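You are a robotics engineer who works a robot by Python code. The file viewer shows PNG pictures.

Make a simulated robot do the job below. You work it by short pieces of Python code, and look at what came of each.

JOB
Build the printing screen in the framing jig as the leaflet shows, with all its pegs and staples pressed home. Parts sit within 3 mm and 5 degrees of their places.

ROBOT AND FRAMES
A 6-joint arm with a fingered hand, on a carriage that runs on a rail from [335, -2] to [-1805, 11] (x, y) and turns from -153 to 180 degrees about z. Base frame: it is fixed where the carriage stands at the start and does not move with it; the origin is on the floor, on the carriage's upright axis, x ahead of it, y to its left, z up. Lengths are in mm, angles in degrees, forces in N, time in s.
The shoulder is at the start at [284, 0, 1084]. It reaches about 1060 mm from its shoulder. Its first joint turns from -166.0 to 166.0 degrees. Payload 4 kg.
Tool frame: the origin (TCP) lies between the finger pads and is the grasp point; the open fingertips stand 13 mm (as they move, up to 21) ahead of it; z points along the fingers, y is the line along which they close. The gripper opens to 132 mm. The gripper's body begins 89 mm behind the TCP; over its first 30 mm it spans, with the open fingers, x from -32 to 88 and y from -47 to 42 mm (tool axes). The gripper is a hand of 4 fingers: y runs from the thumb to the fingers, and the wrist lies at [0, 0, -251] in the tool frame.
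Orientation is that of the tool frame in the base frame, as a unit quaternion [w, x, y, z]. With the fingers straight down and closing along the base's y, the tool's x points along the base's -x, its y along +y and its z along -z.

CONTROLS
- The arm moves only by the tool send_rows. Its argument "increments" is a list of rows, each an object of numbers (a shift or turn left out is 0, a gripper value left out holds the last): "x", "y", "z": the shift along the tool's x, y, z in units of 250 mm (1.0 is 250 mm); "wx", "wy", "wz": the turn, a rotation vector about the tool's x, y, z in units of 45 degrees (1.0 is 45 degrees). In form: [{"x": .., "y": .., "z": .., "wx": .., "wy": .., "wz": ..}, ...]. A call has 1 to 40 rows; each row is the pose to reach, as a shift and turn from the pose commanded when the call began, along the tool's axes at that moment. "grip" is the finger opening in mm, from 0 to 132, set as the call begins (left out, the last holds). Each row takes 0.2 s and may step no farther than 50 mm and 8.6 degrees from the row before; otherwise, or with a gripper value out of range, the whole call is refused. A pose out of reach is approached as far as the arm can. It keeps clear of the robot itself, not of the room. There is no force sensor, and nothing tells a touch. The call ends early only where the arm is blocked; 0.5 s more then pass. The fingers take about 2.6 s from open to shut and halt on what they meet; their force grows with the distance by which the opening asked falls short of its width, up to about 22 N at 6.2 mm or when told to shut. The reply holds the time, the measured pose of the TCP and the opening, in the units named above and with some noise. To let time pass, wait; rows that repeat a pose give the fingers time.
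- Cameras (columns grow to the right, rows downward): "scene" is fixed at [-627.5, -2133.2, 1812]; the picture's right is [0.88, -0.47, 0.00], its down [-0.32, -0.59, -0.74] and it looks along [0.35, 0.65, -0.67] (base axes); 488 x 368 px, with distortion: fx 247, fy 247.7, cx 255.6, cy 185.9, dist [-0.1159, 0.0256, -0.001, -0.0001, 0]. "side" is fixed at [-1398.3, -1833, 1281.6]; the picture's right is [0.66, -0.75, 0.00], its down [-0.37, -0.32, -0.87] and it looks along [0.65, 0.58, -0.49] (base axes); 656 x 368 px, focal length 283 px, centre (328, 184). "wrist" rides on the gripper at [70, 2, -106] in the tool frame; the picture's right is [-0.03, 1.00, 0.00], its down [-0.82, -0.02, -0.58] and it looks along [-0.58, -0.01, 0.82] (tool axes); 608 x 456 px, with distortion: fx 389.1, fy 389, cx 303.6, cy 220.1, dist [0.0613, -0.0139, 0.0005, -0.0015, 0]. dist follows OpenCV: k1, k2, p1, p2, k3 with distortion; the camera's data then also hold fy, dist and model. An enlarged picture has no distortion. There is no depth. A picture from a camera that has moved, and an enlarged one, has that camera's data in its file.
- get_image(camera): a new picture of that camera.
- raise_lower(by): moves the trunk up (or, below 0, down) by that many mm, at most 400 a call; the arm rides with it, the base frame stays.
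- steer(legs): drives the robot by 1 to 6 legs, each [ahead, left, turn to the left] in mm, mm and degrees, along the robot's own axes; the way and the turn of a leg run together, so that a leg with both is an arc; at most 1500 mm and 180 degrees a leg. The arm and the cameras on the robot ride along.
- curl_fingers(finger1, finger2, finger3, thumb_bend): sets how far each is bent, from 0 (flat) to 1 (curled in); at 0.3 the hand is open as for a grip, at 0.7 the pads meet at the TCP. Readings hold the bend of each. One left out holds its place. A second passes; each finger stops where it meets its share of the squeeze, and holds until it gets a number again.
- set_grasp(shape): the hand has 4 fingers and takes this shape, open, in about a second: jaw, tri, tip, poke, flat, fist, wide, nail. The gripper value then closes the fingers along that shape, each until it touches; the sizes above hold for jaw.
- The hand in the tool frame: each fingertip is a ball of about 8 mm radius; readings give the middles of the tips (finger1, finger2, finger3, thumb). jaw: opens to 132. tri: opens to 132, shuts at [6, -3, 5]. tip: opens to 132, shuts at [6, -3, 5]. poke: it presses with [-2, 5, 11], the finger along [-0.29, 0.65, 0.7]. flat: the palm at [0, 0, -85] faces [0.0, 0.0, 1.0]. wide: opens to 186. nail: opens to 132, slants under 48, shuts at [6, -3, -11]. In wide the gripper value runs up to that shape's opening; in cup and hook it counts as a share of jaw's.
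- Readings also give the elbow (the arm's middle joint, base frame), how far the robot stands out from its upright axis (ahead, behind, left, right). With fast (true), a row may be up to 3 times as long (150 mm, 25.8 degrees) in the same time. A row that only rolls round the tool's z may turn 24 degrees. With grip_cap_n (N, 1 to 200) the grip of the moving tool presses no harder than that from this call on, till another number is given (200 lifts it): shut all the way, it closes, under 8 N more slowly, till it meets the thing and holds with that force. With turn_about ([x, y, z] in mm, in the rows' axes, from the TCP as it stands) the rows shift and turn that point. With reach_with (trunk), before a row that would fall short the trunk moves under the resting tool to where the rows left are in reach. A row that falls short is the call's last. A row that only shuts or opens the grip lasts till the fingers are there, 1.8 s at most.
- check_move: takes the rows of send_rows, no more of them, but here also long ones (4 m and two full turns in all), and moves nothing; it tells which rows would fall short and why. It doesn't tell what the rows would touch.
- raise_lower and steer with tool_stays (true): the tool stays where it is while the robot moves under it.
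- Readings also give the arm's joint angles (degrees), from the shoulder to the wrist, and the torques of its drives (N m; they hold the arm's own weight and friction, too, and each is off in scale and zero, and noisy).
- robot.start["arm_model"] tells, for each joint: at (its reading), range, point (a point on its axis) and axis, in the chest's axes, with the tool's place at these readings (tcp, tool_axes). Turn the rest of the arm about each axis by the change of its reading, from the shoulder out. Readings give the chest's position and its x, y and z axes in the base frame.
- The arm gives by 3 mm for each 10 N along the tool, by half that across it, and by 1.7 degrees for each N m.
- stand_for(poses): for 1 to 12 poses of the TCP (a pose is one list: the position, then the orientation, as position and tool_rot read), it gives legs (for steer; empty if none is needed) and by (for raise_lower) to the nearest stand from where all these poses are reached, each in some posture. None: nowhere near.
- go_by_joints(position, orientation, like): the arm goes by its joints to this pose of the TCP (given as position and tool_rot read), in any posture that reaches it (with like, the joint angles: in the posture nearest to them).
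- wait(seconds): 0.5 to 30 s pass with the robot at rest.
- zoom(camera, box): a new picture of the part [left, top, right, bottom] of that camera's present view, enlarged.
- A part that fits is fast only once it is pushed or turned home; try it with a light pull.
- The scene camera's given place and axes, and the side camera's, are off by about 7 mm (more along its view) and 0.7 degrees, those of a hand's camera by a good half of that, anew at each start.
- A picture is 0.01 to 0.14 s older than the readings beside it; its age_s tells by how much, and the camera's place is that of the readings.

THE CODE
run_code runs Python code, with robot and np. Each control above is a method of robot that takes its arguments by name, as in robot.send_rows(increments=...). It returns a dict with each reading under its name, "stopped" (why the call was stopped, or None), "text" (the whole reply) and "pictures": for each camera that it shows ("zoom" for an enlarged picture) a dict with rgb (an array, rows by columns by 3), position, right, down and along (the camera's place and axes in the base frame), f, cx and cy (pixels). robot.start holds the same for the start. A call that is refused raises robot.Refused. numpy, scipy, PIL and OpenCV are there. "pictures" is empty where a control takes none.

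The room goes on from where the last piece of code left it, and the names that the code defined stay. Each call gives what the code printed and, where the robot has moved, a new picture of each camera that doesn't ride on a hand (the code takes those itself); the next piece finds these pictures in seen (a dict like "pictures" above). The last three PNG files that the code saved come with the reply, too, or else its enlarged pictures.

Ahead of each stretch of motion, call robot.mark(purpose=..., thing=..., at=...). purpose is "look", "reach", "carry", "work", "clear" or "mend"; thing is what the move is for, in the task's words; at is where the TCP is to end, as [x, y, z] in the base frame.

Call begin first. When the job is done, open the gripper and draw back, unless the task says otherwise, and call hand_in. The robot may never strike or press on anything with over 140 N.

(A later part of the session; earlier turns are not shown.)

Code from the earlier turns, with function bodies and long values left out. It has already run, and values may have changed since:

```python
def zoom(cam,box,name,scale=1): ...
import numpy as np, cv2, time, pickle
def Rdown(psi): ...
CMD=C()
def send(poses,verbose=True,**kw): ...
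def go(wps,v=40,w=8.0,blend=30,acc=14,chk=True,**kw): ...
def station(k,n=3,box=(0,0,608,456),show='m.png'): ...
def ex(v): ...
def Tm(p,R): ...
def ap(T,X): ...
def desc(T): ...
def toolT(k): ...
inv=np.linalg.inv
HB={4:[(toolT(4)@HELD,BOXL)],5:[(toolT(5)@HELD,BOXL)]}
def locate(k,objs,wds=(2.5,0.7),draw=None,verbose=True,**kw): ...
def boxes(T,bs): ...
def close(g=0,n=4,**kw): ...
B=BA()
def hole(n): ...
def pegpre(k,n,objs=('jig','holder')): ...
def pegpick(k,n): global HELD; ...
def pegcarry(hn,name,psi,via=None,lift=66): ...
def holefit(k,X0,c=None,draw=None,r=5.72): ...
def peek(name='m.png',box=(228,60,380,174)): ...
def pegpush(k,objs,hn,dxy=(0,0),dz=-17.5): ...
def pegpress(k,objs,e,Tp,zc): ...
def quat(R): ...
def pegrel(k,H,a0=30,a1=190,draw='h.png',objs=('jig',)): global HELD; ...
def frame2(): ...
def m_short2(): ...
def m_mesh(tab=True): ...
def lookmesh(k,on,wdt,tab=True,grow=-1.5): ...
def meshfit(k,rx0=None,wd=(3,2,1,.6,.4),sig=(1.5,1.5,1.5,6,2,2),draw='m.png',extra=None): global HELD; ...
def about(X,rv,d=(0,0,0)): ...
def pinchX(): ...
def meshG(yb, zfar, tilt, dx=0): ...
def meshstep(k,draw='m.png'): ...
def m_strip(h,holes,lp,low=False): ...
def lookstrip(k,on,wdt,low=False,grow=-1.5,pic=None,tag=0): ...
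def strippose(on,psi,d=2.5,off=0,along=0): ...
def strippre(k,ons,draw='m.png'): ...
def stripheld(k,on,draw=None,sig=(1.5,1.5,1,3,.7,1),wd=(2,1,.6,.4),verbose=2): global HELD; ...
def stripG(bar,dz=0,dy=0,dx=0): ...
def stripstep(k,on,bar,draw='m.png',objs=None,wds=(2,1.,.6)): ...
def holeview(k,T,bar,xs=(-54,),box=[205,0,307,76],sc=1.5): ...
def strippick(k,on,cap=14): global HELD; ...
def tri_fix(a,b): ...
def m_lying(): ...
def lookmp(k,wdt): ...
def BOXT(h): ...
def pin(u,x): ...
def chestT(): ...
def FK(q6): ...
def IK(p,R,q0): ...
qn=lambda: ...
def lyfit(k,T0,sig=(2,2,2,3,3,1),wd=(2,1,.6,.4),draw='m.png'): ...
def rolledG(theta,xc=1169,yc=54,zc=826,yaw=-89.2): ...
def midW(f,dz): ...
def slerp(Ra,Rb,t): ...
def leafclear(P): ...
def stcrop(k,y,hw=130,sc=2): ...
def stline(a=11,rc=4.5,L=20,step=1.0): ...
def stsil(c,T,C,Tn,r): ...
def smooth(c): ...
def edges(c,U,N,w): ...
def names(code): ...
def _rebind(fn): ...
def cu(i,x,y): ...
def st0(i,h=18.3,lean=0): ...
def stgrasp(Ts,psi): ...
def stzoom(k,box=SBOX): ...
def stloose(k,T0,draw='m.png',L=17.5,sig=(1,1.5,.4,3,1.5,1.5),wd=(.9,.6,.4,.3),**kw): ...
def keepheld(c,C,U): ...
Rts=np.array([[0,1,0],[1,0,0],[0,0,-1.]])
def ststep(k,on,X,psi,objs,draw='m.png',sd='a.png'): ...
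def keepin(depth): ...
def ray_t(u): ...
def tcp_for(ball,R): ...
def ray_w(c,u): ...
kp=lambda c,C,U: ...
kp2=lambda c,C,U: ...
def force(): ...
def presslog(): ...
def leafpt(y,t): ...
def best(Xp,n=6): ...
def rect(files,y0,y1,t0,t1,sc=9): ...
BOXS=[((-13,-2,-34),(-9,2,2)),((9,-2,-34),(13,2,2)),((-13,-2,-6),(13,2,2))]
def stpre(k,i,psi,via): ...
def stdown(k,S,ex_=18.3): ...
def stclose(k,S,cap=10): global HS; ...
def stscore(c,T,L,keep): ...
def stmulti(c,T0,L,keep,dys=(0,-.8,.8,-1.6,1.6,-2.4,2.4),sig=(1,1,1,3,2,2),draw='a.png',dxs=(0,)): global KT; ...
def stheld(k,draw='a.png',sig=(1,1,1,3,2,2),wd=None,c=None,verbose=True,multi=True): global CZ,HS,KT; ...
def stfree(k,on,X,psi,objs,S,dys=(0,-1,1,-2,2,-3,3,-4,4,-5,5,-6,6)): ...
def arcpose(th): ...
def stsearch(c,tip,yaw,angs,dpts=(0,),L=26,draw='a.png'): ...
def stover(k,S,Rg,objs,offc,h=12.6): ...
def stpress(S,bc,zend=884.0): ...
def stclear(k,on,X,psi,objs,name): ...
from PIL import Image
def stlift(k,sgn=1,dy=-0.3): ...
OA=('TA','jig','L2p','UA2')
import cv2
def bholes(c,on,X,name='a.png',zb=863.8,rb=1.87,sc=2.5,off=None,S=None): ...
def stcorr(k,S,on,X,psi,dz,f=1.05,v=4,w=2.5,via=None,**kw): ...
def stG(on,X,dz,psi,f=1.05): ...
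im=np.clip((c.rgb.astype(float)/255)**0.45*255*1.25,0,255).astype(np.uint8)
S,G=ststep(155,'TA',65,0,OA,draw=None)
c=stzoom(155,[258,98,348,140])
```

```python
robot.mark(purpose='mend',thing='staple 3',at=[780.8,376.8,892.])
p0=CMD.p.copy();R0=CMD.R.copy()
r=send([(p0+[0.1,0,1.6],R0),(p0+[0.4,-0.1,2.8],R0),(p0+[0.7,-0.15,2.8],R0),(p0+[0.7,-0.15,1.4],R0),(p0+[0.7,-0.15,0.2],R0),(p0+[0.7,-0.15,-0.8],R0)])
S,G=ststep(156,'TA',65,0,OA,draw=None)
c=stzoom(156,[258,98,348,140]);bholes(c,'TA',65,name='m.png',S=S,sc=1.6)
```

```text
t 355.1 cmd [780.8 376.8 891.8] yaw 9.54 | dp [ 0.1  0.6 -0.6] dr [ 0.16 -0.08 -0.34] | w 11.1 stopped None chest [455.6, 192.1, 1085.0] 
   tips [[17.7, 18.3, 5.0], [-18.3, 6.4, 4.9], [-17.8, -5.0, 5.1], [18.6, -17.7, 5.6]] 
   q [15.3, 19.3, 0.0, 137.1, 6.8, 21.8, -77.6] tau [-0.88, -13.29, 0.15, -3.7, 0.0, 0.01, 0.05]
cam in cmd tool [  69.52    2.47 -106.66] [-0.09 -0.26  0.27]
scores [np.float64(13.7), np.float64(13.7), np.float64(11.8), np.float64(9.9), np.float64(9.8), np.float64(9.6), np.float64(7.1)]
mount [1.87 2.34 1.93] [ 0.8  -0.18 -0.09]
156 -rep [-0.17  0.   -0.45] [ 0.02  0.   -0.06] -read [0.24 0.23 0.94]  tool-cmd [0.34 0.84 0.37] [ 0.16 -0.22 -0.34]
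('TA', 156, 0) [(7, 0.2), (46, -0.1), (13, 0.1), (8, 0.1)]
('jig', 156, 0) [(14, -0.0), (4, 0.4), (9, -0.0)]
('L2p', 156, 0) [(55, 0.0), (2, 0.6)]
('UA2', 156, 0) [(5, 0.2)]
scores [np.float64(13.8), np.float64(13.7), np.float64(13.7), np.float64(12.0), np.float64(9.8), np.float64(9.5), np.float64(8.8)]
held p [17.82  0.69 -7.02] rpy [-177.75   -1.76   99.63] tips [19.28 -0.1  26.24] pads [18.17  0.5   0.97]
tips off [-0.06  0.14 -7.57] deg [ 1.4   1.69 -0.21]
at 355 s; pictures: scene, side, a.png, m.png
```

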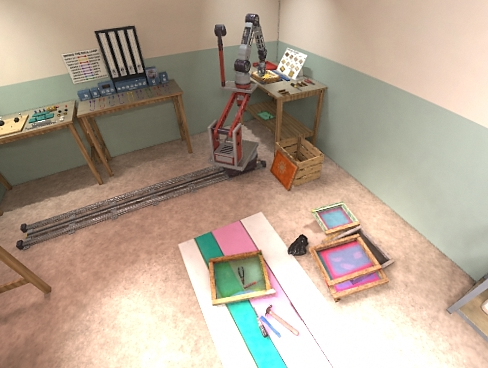

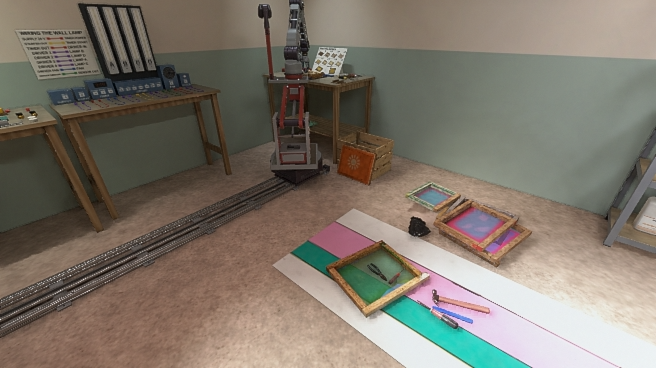

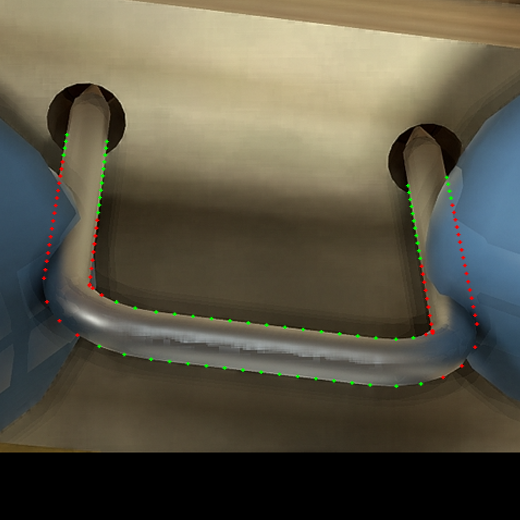

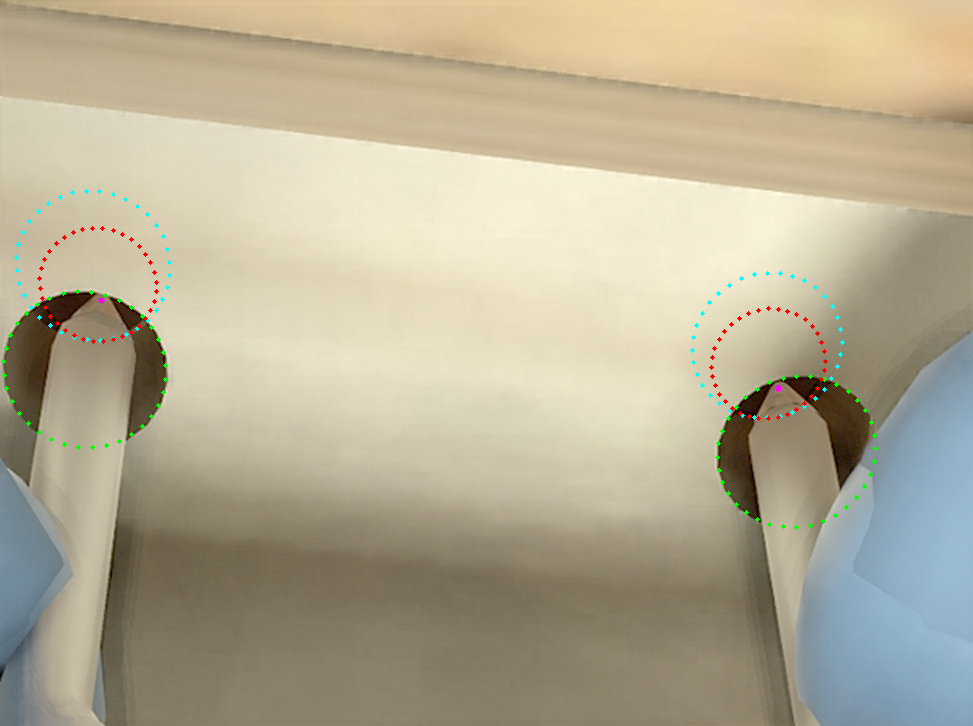

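```python
robot.mark(purpose='carry',thing='staple 3',at=[780.5,376.9,888.])
r=go([(CMD.p+[-0.3,0.2,-3.8],CMD.R)],v=2,w=2,acc=3)
S,G=ststep(157,'TA',65,0,OA,draw=None)
```

```text
t 355.8 cmd [780.5 377.  888. ] yaw 9.54 | dp [-1.8 -0.4 -1.7] dr [ 0.16 -0.09 -0.11] | w 11.0 stopped None chest [455.6, 192.1, 1085.0] 
   tips [[17.7, 18.3, 5.0], [-18.3, 6.4, 4.9], [-17.8, -5.0, 5.1], [18.6, -17.7, 5.6]] 
   q [15.2, 19.9, 0.0, 137.3, 7.0, 21.0, -77.9] tau [-0.27, -12.94, 0.19, -4.02, 0.02, 0.04, 0.06]
cam in cmd tool [  70.42    1.93 -106.9 ] [-0.17 -0.23  0.23]
scores [np.float64(13.4), np.float64(10.9), np.float64(10.0), np.float64(8.8), np.float64(8.8), np.float64(6.8), np.float64(6.0)]
mount [1.87 2.35 1.93] [ 0.8  -0.18 -0.09]
157 -rep [ 0.05  0.08 -1.07] [ 0.    0.01 -0.03] -read [1.47 0.81 1.59]  tool-cmd [-0.32  0.41 -0.08] [ 0.21 -0.18 -0.27]
('TA', 157, 0) [(40, -0.0), (16, 0.1), (7, -0.1)]
('jig', 157, 0) [(12, -0.0), (4, 0.3), (9, -0.2)]
('L2p', 157, 0) [(54, 0.0), (2, 0.3)]
('UA2', 157, 0) [(4, 0.2)]
scores [np.float64(13.0), np.float64(12.4), np.float64(12.4), np.float64(10.6), np.float64(8.7), np.float64(8.4), np.float64(7.4)]
held p [ 17.15   0.7  -10.52] rpy [-179.46   -1.09   99.78] tips [17.57  0.12 22.77] pads [17.25  0.56 -2.52]
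tips off [ 0.59  0.22 -8.3 ] deg [ 2.11  0.02 -0.29]
at 356 s; pictures: scene, side, a.png
```

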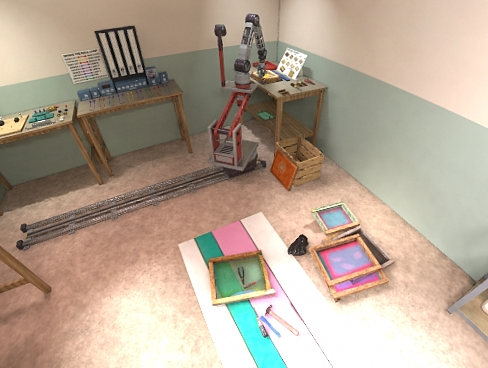

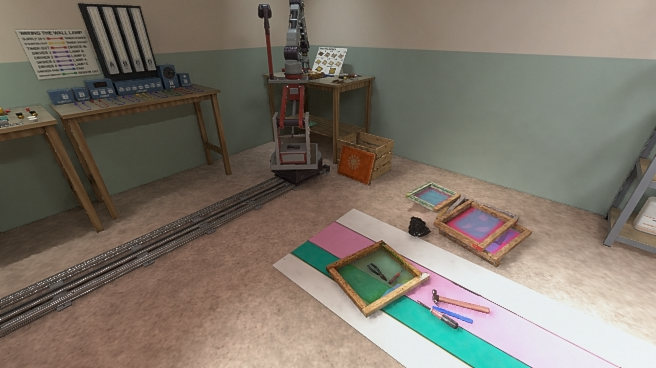

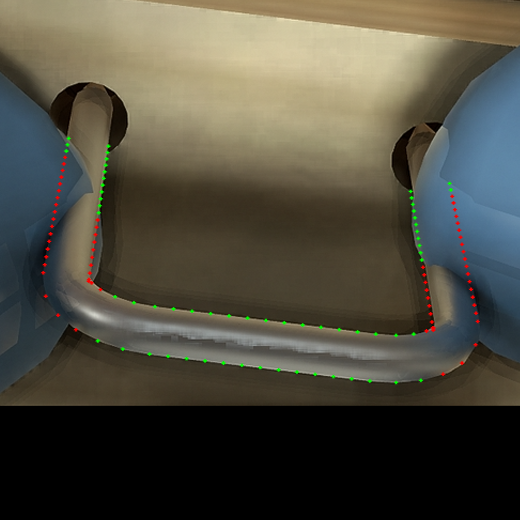

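```python
robot.mark(purpose='clear',thing='staple 3',at=[float(v) for v in CMD.p])
r=close(32,n=1)
S,G=stfree(158,'TA',65,0,OA,S)
```

```text
t 358.2 cmd [780.5 377.  888. ] yaw 9.54 | dp [-0.9  0.7 -1.6] dr [ 0.05 -0.21 -0.34] | w 35.0 stopped None chest [455.6, 192.2, 1084.9] 
   tips [[18.5, 23.9, 6.1], [-17.8, 24.1, 5.1], [-18.3, -23.6, 4.5], [17.7, -27.3, 5.0]] 
   q [15.2, 20.0, 0.0, 137.4, 6.8, 20.9, -77.5] tau [-0.65, -14.14, -0.02, -4.27, 0.07, -0.02, 0.05]
cam in cmd tool [  71.28    2.35 -104.49] [-0.04 -0.2   0.27]
scores [12.0, 12.0, 10.4, 10.3, 10.2, 10.1] crown [762.68 374.89 898.34] tips off [-0.15  0.2  -8.07] deg [ 1.86  0.68 -0.03]
at 358 s; pictures: scene, side, a.png
```

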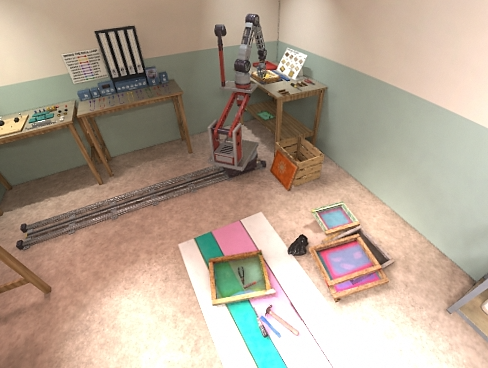

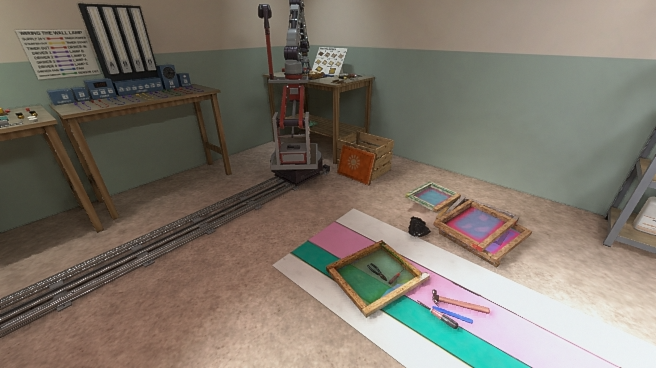

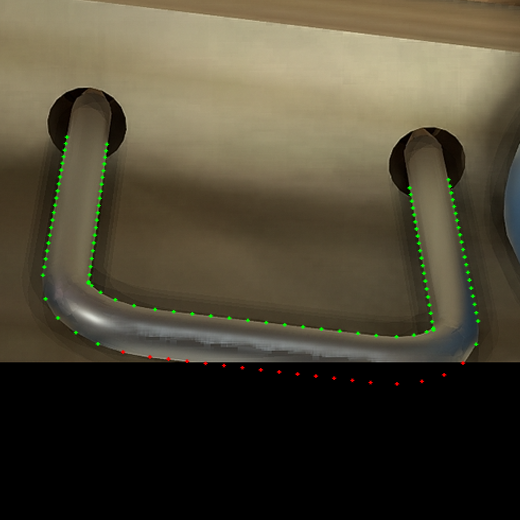

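```python
robot.mark(purpose='reach',thing='staple 3',at=[781.,375.,917.])
bc=stover(159,S,Rdown(0),OA,np.array([-0.6,0.2,0.5]))
c=stzoom(159,[236,60,364,156]);S=stmulti(c,S,22,keepheld,sig=(1,1,1,2,2,2),dys=(0,),draw='a.png');print(desc(S),(bc-S[:3,3]).round(2))
```

```text
t 361.0 cmd [781.3 374.2 915.6] yaw -0.00 | dp [-1.5  1.8 -0.5] dr [-0.11 -0.34  0.  ] | w 0.0 stopped None chest [455.6, 192.2, 1084.9] 
   tips [[17.7, 6.4, 8.1], [-18.2, 6.8, 5.6], [-17.2, -5.5, 5.2], [18.1, -6.0, 6.1]] 
   q [13.6, 16.6, 0.0, 135.5, -0.8, 27.6, -59.7] tau [-0.97, -13.89, 0.13, -5.45, -0.02, 0.12, 0.11]
cam in cmd tool [  71.98    3.61 -105.26] [ 0.26 -0.42  0.16]
balls [762.72 375.14 909.2 ] minus crown [ 0.05  0.25 10.86]
scores [np.float64(2.6)]
p [762.55 374.78 898.34] rpy [ 0.42 -2.29 89.99] [ 0.17  0.36 10.86]
at 362 s; pictures: scene, side, a.png
```

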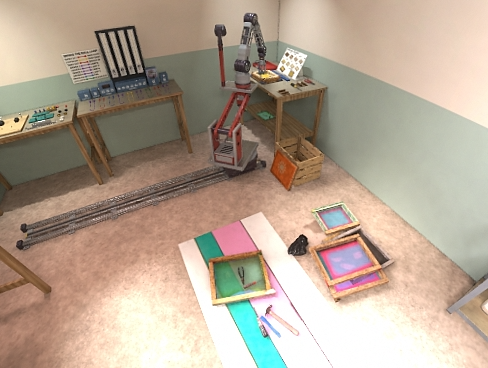

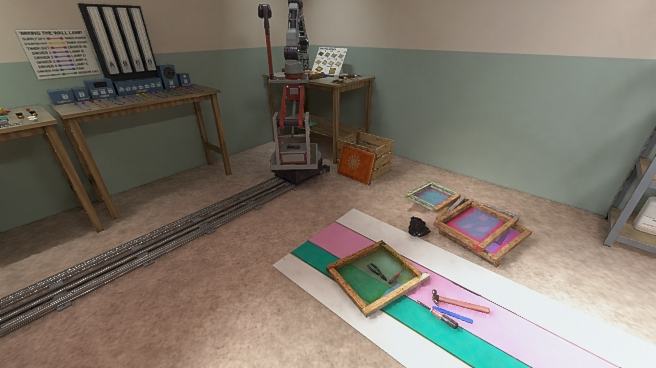

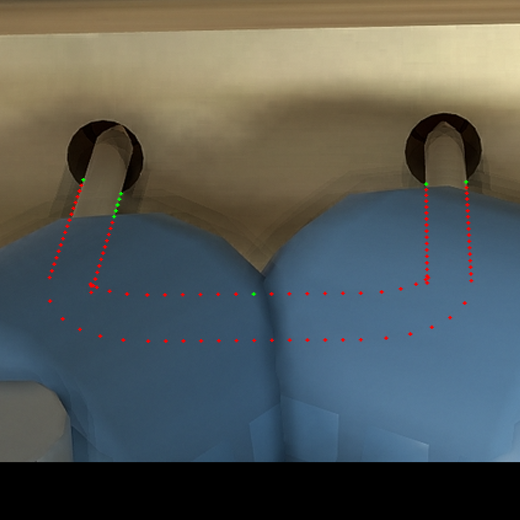

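```python
robot.mark(purpose='work',thing='staple 3',at=[780.6,374.2,896.])
p1=CMD.p+[-0.7,-0.1,0]
r=go([(np.r_[p1[:2],914.0],CMD.R),(np.r_[p1[:2],903.],CMD.R)],v=3,w=3,acc=3,blend=1);presslog()
k=160;s=station(k,show=None);B.add_station(k,s);HB[k]=boxes(S,BOXS)
locate(k,OA,wds=(2,1,.5),draw=None,verbose=False)
print(ap(toolT(k),[17.9,0.2,5.3]).round(2))
pz=zoom('wrist',[226,70,374,181],'a.png',scale=1)
```

```text
t 363.2 cmd [780.6 374.1 903. ] yaw -0.00 | dp [-0.4  2.3  1.8] dr [ 0.   -0.23  0.  ] | w 0.0 stopped None chest [455.5, 192.1, 1085.0] 
   tips [[18.0, 6.2, 5.6], [-17.3, 5.3, 4.1], [-19.4, -4.3, 4.8], [18.6, -4.4, 4.7]] 
   q [13.6, 18.0, 0.0, 135.6, -0.2, 26.2, -60.3] tau [-0.61, -11.14, 0.22, -3.59, -0.09, 0.14, 0.06]
   cmd 903.0 read 904.8 tau -11.1
cam in cmd tool [  71.08    3.81 -109.1 ] [-0.13 -0.11  0.06]
[762.22 376.2  900.07]
at 363 s; pictures: scene, side, a.png
```

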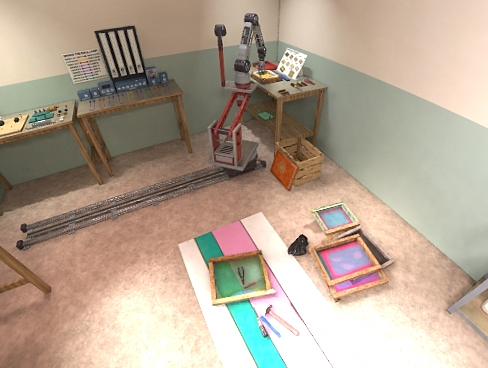

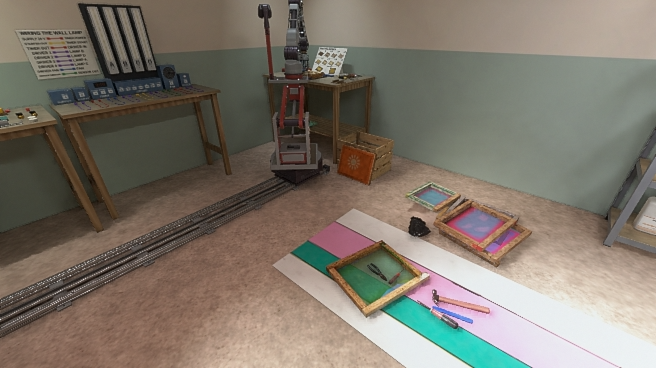

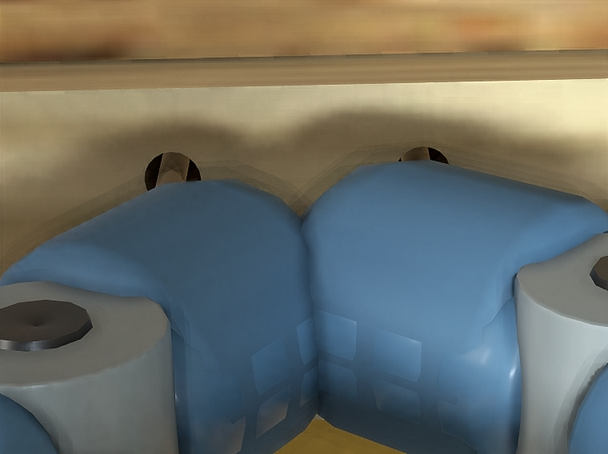

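```python
p1=CMD.p+[0.1,-0.5,0]
r=go([(np.r_[p1[:2],889.],CMD.R)],v=3.5,w=3,acc=3);presslog()
r=go([(np.r_[p1[:2],884.],CMD.R)],v=3.5,w=3,acc=3);presslog()
```

```text
t 364.5 cmd [780.7 373.6 889. ] yaw -0.00 | dp [0.5 1.4 7.8] dr [ 0.34  0.11 -0.11] | w 0.0 stopped None chest [455.2, 191.8, 1085.2] 
   tips [[18.0, 6.2, 5.6], [-17.3, 5.3, 4.1], [-19.4, -4.3, 4.8], [17.8, -3.7, 4.9]] 
   q [14.0, 19.2, 0.0, 135.7, 0.6, 25.1, -61.2] tau [-0.23, -5.25, 0.26, -0.58, -0.22, -0.23, 0.0]
   cmd 889.0 read 896.8 tau -5.2
t 365.1 cmd [780.7 373.6 884. ] yaw -0.00 | dp [ 0.1  1.4 12. ] dr [ 0.23  0.34 -0.11] | w 0.0 stopped None chest [455.4, 193.1, 1083.9] 
   tips [[18.0, 6.2, 5.6], [-17.3, 5.3, 4.1], [-19.4, -4.3, 4.8], [18.0, -3.0, 3.5]] 
   q [14.1, 19.4, 0.0, 135.5, 0.8, 25.4, -61.6] tau [-0.42, -1.62, 0.11, 0.7, -0.13, -0.72, 0.05]
   cmd 884.0 read 896.0 tau -1.6
at 365 s; pictures: scene, side
```

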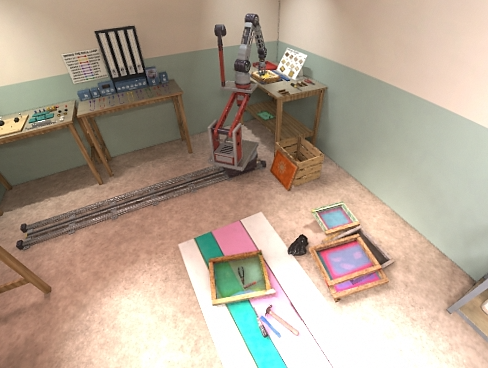

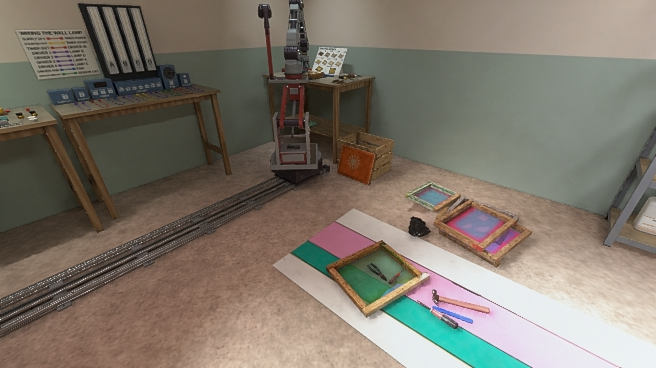

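```python
robot.mark(purpose='clear',thing='staple 3',at=[786.7,373.6,910.])
S=stclear(161,'TA',65,0,OA,'s3')
```

```text
t 367.3 cmd [786.7 373.6 910. ] yaw -0.00 | dp [-0.1  0.4 -1.1] dr [-0.11 -0.23 -0.11] | w 35.4 stopped None chest [456.0, 192.4, 1084.4] 
   tips [[18.6, 26.3, 5.3], [-18.0, 24.2, 4.8], [-18.2, -26.2, 5.4], [17.9, -26.3, 4.3]] 
   q [14.4, 17.7, 0.0, 134.9, -0.4, 27.2, -60.7] tau [-1.03, -14.04, 0.3, -5.35, -0.07, 0.11, 0.06]
cam in cmd tool [  70.88    1.31 -107.2 ] [ 0.16 -0.24  0.1 ]
mount [1.84 2.35 1.94] [ 0.8  -0.18 -0.09]
161 -rep [ 0.58  0.31 -1.37] [ 0.08 -0.03 -0.02] -read [-0.02 -0.58  1.06]  tool-cmd [-0.1  -0.16 -0.04] [-0.08 -0.27 -0.12]
('TA', 161, 0) [(9, 0.1), (9, 0.1), (47, 0.1), (21, -0.3), (7, 0.3)]
('jig', 161, 0) [(16, -0.2), None, (4, 1.0), (9, 0.4)]
('L2p', 161, 0) [(53, 0.0), (2, 0.3)]
('UA2', 161, 0) [(12, -0.0), (28, 0.1), (12, -0.0)]
scores [np.float64(13.2), np.float64(13.2), np.float64(13.0), np.float64(12.8), np.float64(11.2)]
s3 p [762.44 375.2  884.26] rpy [ 0.58  0.17 89.65]
at 367 s; pictures: scene, side, a.png
```

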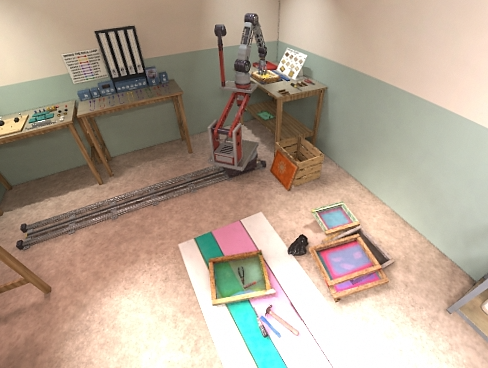

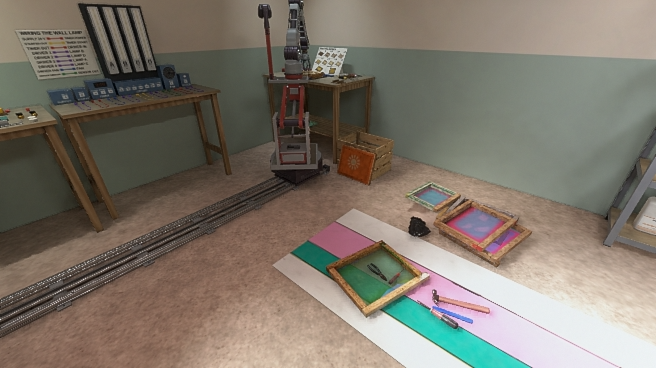

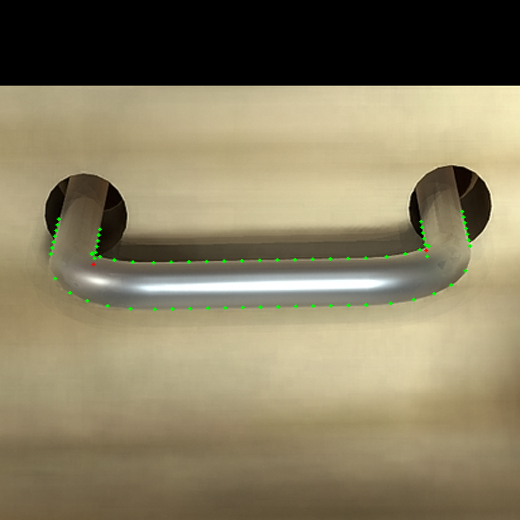

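```python
robot.mark(purpose='reach',thing='staple 4',at=[1062.8,360.,851.])
p0=CMD.p.copy();R0=CMD.R.copy()
S=stpre(162,3,-90.4,via=lambda pg,Rg:[(p0+[25,-1,10],slerp(R0,Rg,0.08)),(np.r_[pg[0]-22,pg[1]+1,918.],slerp(R0,Rg,0.95))])
```

```text
t 370.7 cmd [1062.4  360.9  871.7] yaw -90.40 | dp [-0.2  0.3  0.5] dr [ 0.08 -0.08  0.08] | w 35.9 stopped None chest [456.0, 192.4, 1084.5] 
   tips [[18.6, 26.3, 5.3], [-17.7, 26.1, 4.9], [-18.2, -26.2, 5.4], [17.9, -26.3, 4.3]] 
   q [27.7, 45.2, 0.0, 88.6, 0.2, 45.9, 15.7] tau [-0.91, -26.85, -0.06, -6.94, -0.05, 0.01, 0.01]
cam in cmd tool [  68.92    1.18 -107.08] [-0.3   0.23  0.04]
mount [1.85 2.34 1.94] [ 0.8  -0.18 -0.09]
162 -rep [ 0.32  0.35 -0.13] [ 0.01 -0.01  0.05] -read [ 0.82 -0.29 -0.03]  tool-cmd [0.59 0.02 0.45] [ 0.24 -0.31  0.01]
('holder', 162, 0) [(41, 0.0), (42, 0.0), (13, -0.0)]
('jig', 162, 0) []
p [1062.94  379.12  855.03] rpy [-1.91  0.07 -0.62] shape [11.    5.    1.27] n 96 med 0.022 sd [0.03 0.06 0.16 0.27 0.12 0.1 ]
in tool p [18.14 -0.3  17.21] rpy [177.85  -0.38  90.23]
at 371 s; pictures: scene, side, a.png, m.png
```

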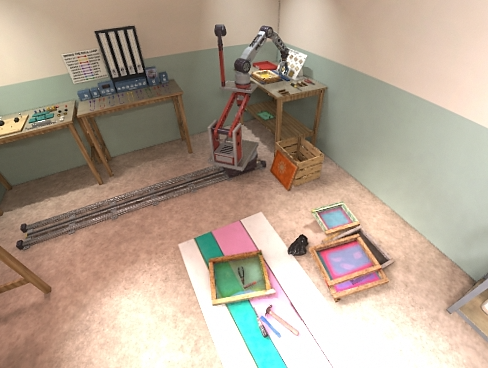

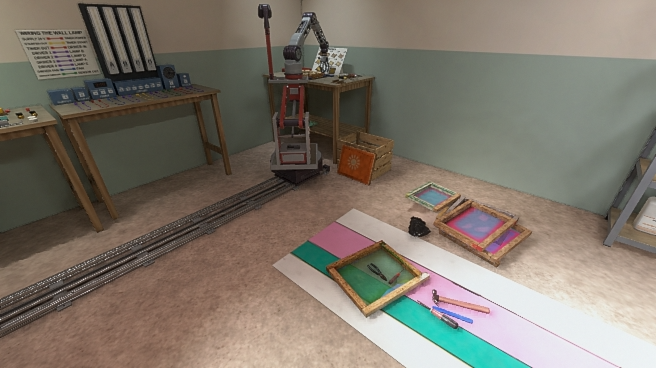

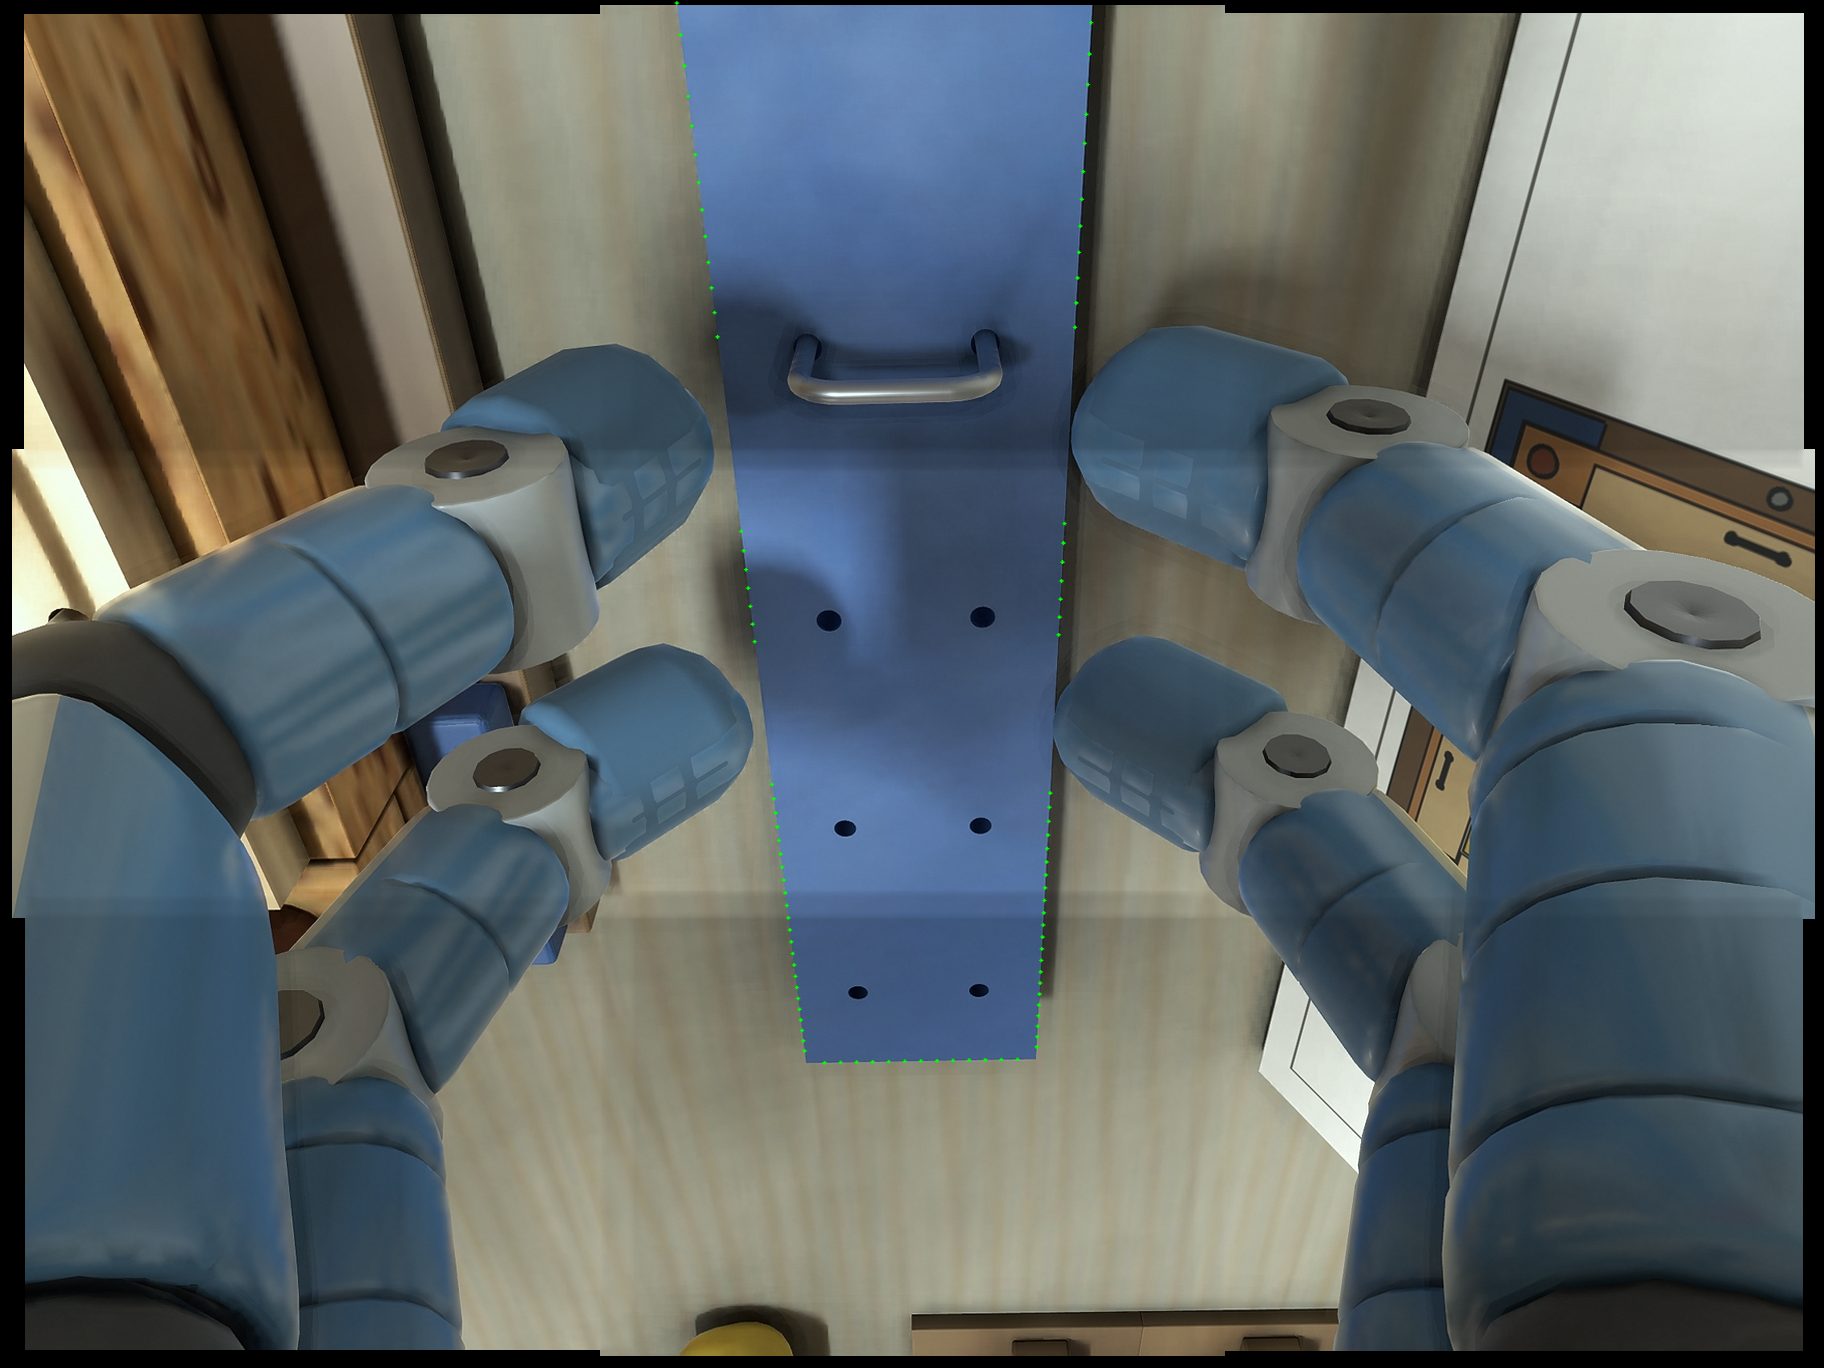

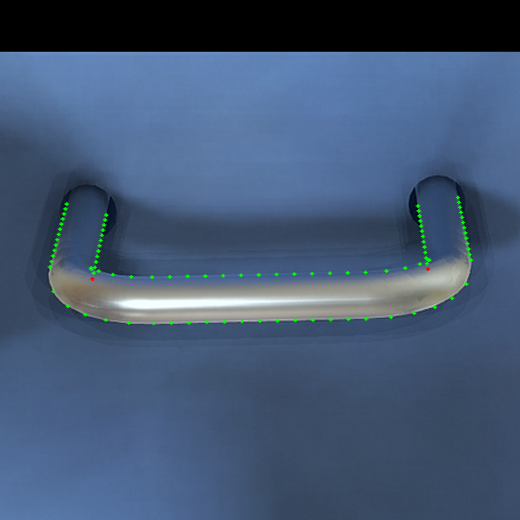

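```python
def stdown(k,S,ex_=18.3,ey=0.4,ez=2.8):
    e=ap(inv(toolT(k-1))@S,[0,0,-8]);e[2]-=8
    r=go([(CMD.p+CMD.R@np.array([e[0]-ex_,e[1]-ey,e[2]+ez]),CMD.R)],v=10,w=3,acc=5)
    s=station(k,show=None);B.add_station(k,s)
    locate(k,('holder',),draw=None,verbose=False)
    S=stloose(k,S,sig=(.3,.5,.3,2,1,1));print('leg at pads',ap(inv(toolT(k))@S,[0,0,-8]).round(2));return S
S=stdown(163,S,ex_=18.25,ey=0.5)
```

```text
t 371.9 cmd [1061.6  360.5  851.7] yaw -90.40 | dp [-1.4  0.5  0.5] dr [ 0.16 -0.32  0.08] | w 35.9 stopped None chest [456.0, 192.4, 1084.4] 
   tips [[18.6, 26.3, 5.3], [-17.7, 26.1, 4.9], [-18.2, -26.2, 5.4], [17.9, -26.3, 4.3]] 
   q [27.7, 46.7, 0.0, 89.2, 0.2, 43.8, 15.7] tau [-0.9, -26.97, 0.27, -6.68, 0.01, 0.01, 0.08]
cam in cmd tool [  69.42    0.14 -108.18] [-0.21  0.19 -0.01]
p [1062.93  379.26  854.9 ] rpy [-1.85  0.09 -0.36] shape [11.    5.    1.27] n 98 med 0.016 sd [0.02 0.05 0.12 0.24 0.11 0.08]
in tool p [18.71  1.71 -2.26] rpy [177.96  -0.31  90.01]
leg at pads [18.42  1.67  5.73]
at 372 s; pictures: scene, side, m.png
```

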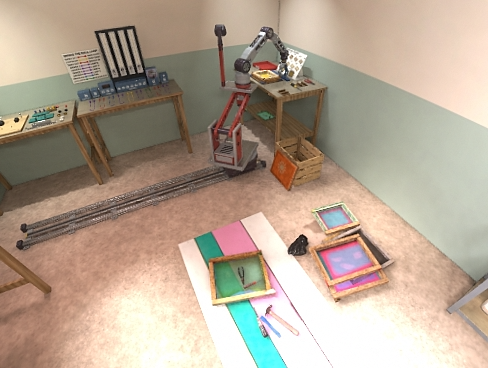

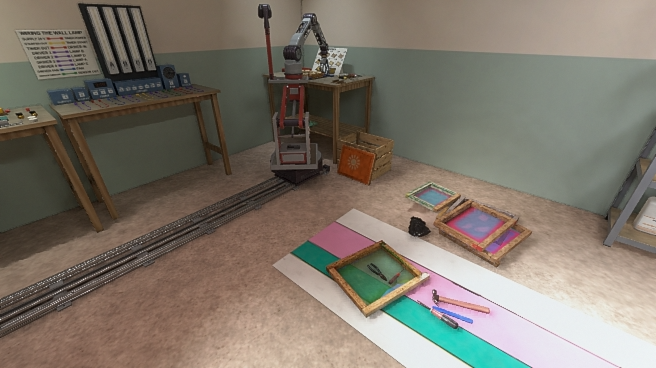

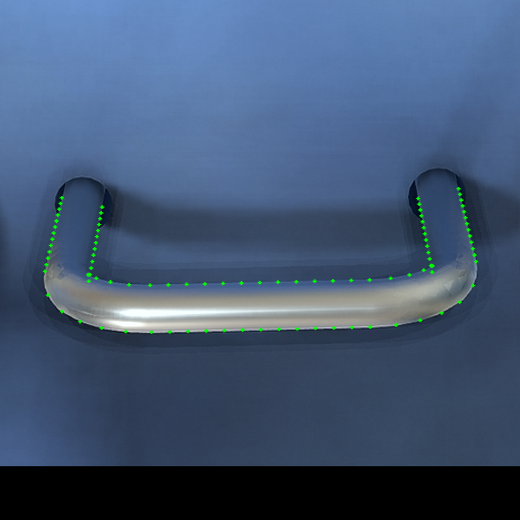

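```python
r=go([(CMD.p+CMD.R@np.array([0.1,1.1,0.5]),CMD.R)],v=5,w=3,acc=5)
k=164;s=station(k,show=None);B.add_station(k,s)
locate(k,('holder',),draw=None,verbose=False)
S=stloose(k,S,sig=(.3,.5,.3,2,1,1),draw=None);e=ap(inv(toolT(k))@S,[0,0,-8]);print('leg at pads',e.round(2))
if 18.05<e[0]<18.55 and abs(e[1])<1.0:
    S=stclose(165,S,cap=5)
```

```text
t 372.3 cmd [1062.7  360.6  851.2] yaw -90.40 | dp [ 0.7  1.1 -0.1] dr [ 0.16 -0.32  0.08] | w 35.9 stopped None chest [456.1, 192.4, 1084.4] 
   tips [[18.6, 26.3, 5.3], [-17.7, 26.1, 4.9], [-18.2, -26.2, 5.4], [17.9, -26.3, 4.3]] 
   q [27.7, 46.9, 0.0, 88.9, 0.2, 43.8, 15.7] tau [-0.73, -26.33, 0.01, -7.22, -0.02, 0.16, 0.05]
cam in cmd tool [  69.73    1.24 -107.68] [-0.33  0.13 -0.05]
p [1062.93  379.4   854.83] rpy [-1.88  0.07 -0.34] shape [11.    5.    1.27] n 97 med 0.02 sd [0.02 0.05 0.12 0.25 0.11 0.08]
in tool p [18.22  0.24 -3.03] rpy [177.97  -0.39  89.99]
leg at pads [17.93  0.18  4.96]
at 372 s; pictures: scene, side, 2358_zoom.png, 2359_zoom.png, 2360_zoom.png
```

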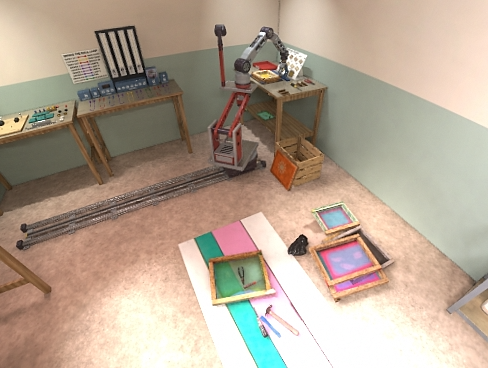

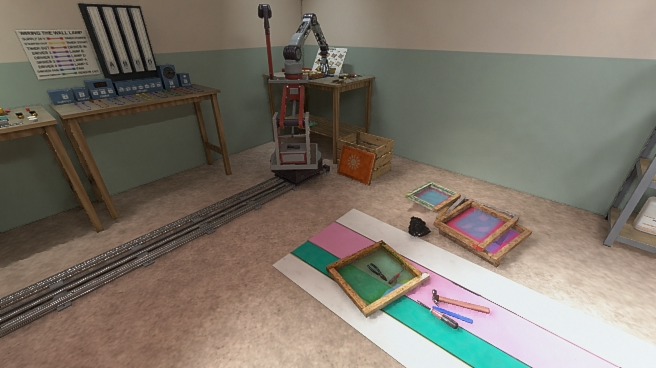

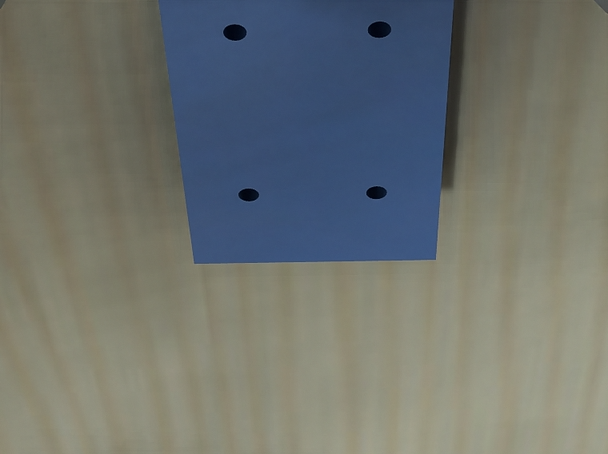

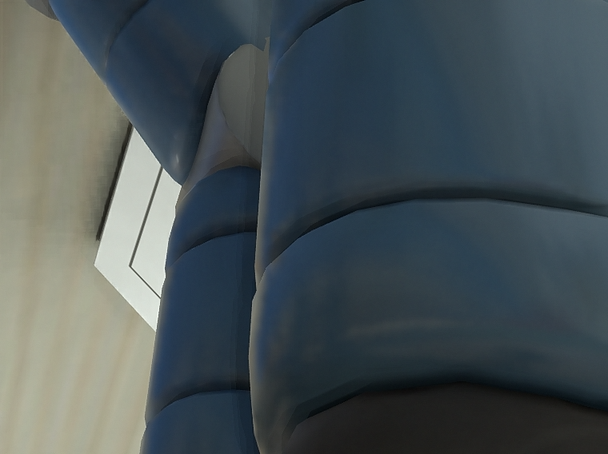

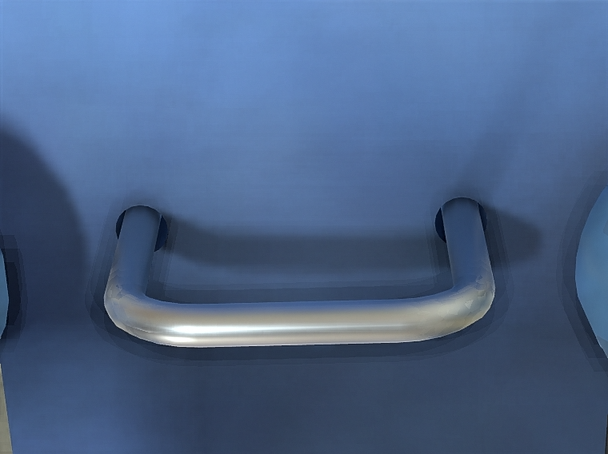

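```python
r=go([(CMD.p+CMD.R@np.array([-0.3,0,0]),CMD.R)],v=5,w=3,acc=5)
k=165;s=station(k,show=None);B.add_station(k,s)
locate(k,('holder',),draw=None,verbose=False)
S=stloose(k,S,sig=(.3,.5,.3,2,1,1),draw='m.png');e=ap(inv(toolT(k))@S,[0,0,-8]);print('leg at pads',e.round(2))
if 18.1<e[0]<18.6 and abs(e[1])<1.0:
    S=stclose(166,S,cap=5)
```

```text
t 372.6 cmd [1062.7  360.3  851.2] yaw -90.40 | dp [ 0.6  1.4 -0.1] dr [ 0.16 -0.32  0.08] | w 35.9 stopped None chest [456.0, 192.4, 1084.5] 
   tips [[18.6, 26.3, 5.3], [-17.7, 26.1, 4.9], [-18.2, -26.2, 5.4], [17.9, -26.3, 4.3]] 
   q [27.7, 46.9, 0.0, 88.9, 0.1, 43.8, 15.7] tau [-0.81, -26.69, -0.14, -6.91, -0.06, 0.01, 0.1]
cam in cmd tool [  70.03    1.14 -107.68] [-0.33  0.13 -0.05]
p [1062.94  379.39  854.82] rpy [-1.85  0.08 -0.35] shape [11.    5.    1.27] n 97 med 0.018 sd [0.02 0.05 0.12 0.25 0.11 0.08]
in tool p [18.22  0.27 -2.96] rpy [177.99  -0.39  90.01]
leg at pads [17.94  0.22  5.03]
at 373 s; pictures: scene, side, m.png
```

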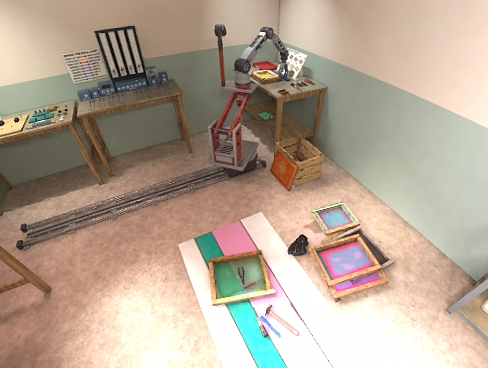

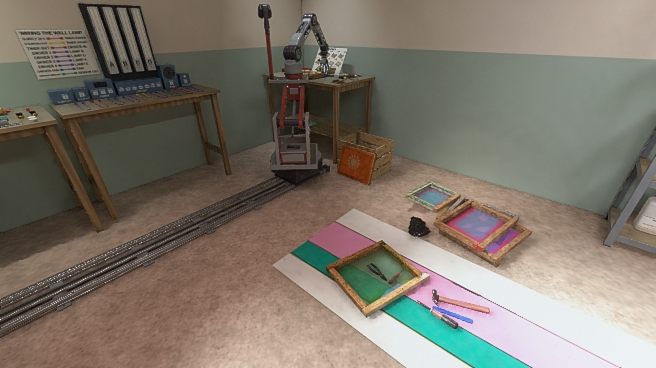

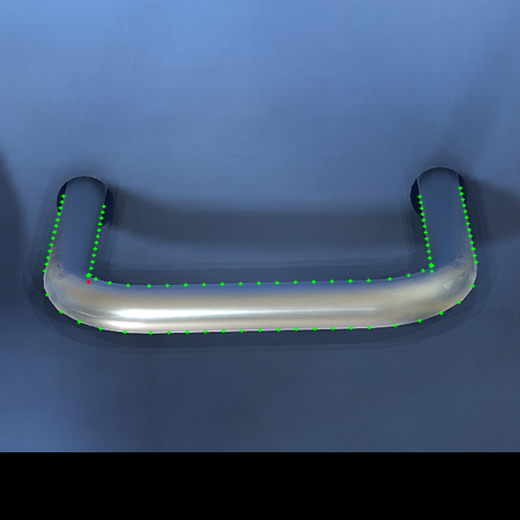

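```python
r=go([(CMD.p+CMD.R@np.array([-0.55,0,0]),CMD.R)],v=5,w=3,acc=5)
k=166;s=station(k,show=None);B.add_station(k,s)
locate(k,('holder',),draw=None,verbose=False)
S=stloose(k,S,sig=(.3,.5,.3,2,1,1),draw='m.png');e=ap(inv(toolT(k))@S,[0,0,-8]);print('leg at pads',e.round(2))
if 18.1<e[0]<18.65 and abs(e[1])<1.2:
    S=stclose(167,S,cap=5)
```

```text
t 373.0 cmd [1062.7  359.7  851.2] yaw -90.40 | dp [1.4 2.4 0.9] dr [ 0.16 -0.32  0.08] | w 35.9 stopped None chest [456.1, 192.3, 1084.4] 
   tips [[18.6, 26.3, 5.3], [-17.7, 26.1, 4.9], [-18.2, -26.2, 5.4], [17.9, -26.3, 4.3]] 
   q [27.8, 47.0, 0.0, 88.8, 0.1, 43.9, 15.6] tau [-0.59, -26.21, 0.13, -7.39, 0.07, 0.17, 0.06]
cam in cmd tool [  69.59    1.75 -107.58] [-0.35  0.21 -0.1 ]
p [1062.93  379.28  854.92] rpy [-1.75  0.06 -0.34] shape [11.    5.    1.27] n 97 med 0.021 sd [0.02 0.05 0.12 0.25 0.11 0.08]
in tool p [18.6  -0.65 -2.91] rpy [178.03  -0.41  90.  ]
leg at pads [18.33 -0.7   5.09]
t 374.9 cmd [1062.7  359.7  851.2] yaw -90.40 | dp [1.3 2.4 0.8] dr [ 0.16 -0.32  0.08] | w 13.8 stopped None chest [456.0, 192.4, 1084.4] 
   tips [[17.4, 17.7, 5.2], [-18.3, 7.1, 4.2], [-18.4, -5.4, 5.4], [18.3, -19.5, 4.8]] 
   q [27.8, 47.0, 0.0, 88.8, 0.2, 43.9, 15.6] tau [-1.02, -26.45, 0.01, -6.96, -0.02, 0.09, 0.09]
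cam in cmd tool [  69.59    1.65 -107.48] [-0.35  0.21 -0.1 ]
held p [19.78 -0.82 -4.14] rpy [174.47  -0.11  90.55] leg at pads [19.01 -0.84  3.83]
at 375 s; pictures: scene, side, m.png
```

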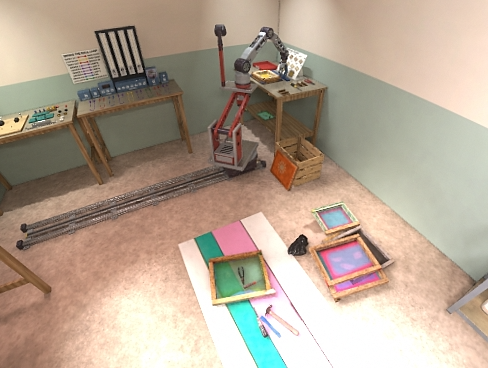

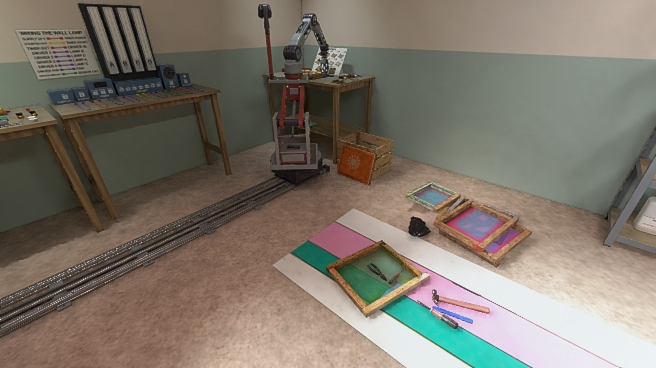

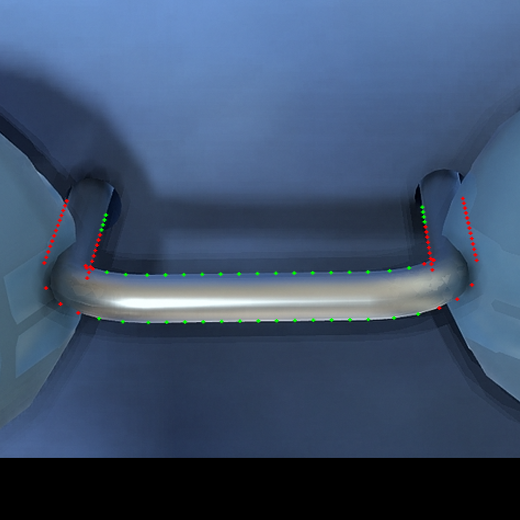

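```python
HS=Tm([18.9,-0.8,-3.0],ex(np.radians([0,-2.3,0]))@Rts)
print(desc(HS))
robot.mark(purpose='carry',thing='staple 4',at=[780.,505.7,905.])
def stlift(k,dx=0.,dy=0.):
    r=go([(CMD.p+[dx,dy,16],CMD.R),(CMD.p+[dx,dy,58],CMD.R)],v=12,w=3,acc=5,blend=3)
    s=station(k,show=None);B.add_station(k,s)
    S=stheld(k,wd=(1.2,.8,.5,.4,.3),sig=(1.5,1.5,1,3,2,4));print('leg at pads',ap(HS,[0,0,-8]).round(2));B.cam.pop(k)
stlift(168,0.0,0.8)
```

```text
p [18.9 -0.8 -3. ] rpy [177.7   0.   90. ]
t 376.7 cmd [1062.7  360.5  909.2] yaw -90.40 | dp [ 0.2 -0.4 -0.4] dr [ 0.16 -0.32  0.08] | w 14.0 stopped None chest [456.1, 192.4, 1084.4] 
   tips [[17.4, 17.7, 5.2], [-18.3, 7.0, 4.8], [-18.1, -5.5, 4.9], [18.3, -19.5, 4.8]] 
   q [27.8, 42.1, 0.0, 87.9, 0.1, 49.6, 15.6] tau [-0.97, -26.11, 0.02, -7.56, -0.03, 0.0, 0.1]
cam in cmd tool [  68.48    1.05 -106.38] [-0.34  0.21 -0.04]
scores [np.float64(13.5), np.float64(13.5), np.float64(10.0), np.float64(9.9), np.float64(8.6), np.float64(8.5), np.float64(7.7)]
held p [19.37 -1.08 -3.26] rpy [176.82   0.29  91.02] tips [17.52 -0.94 29.99] pads [18.92 -1.04  4.73]
leg at pads [18.92 -1.04  4.73]
at 377 s; pictures: scene, side, a.png
```

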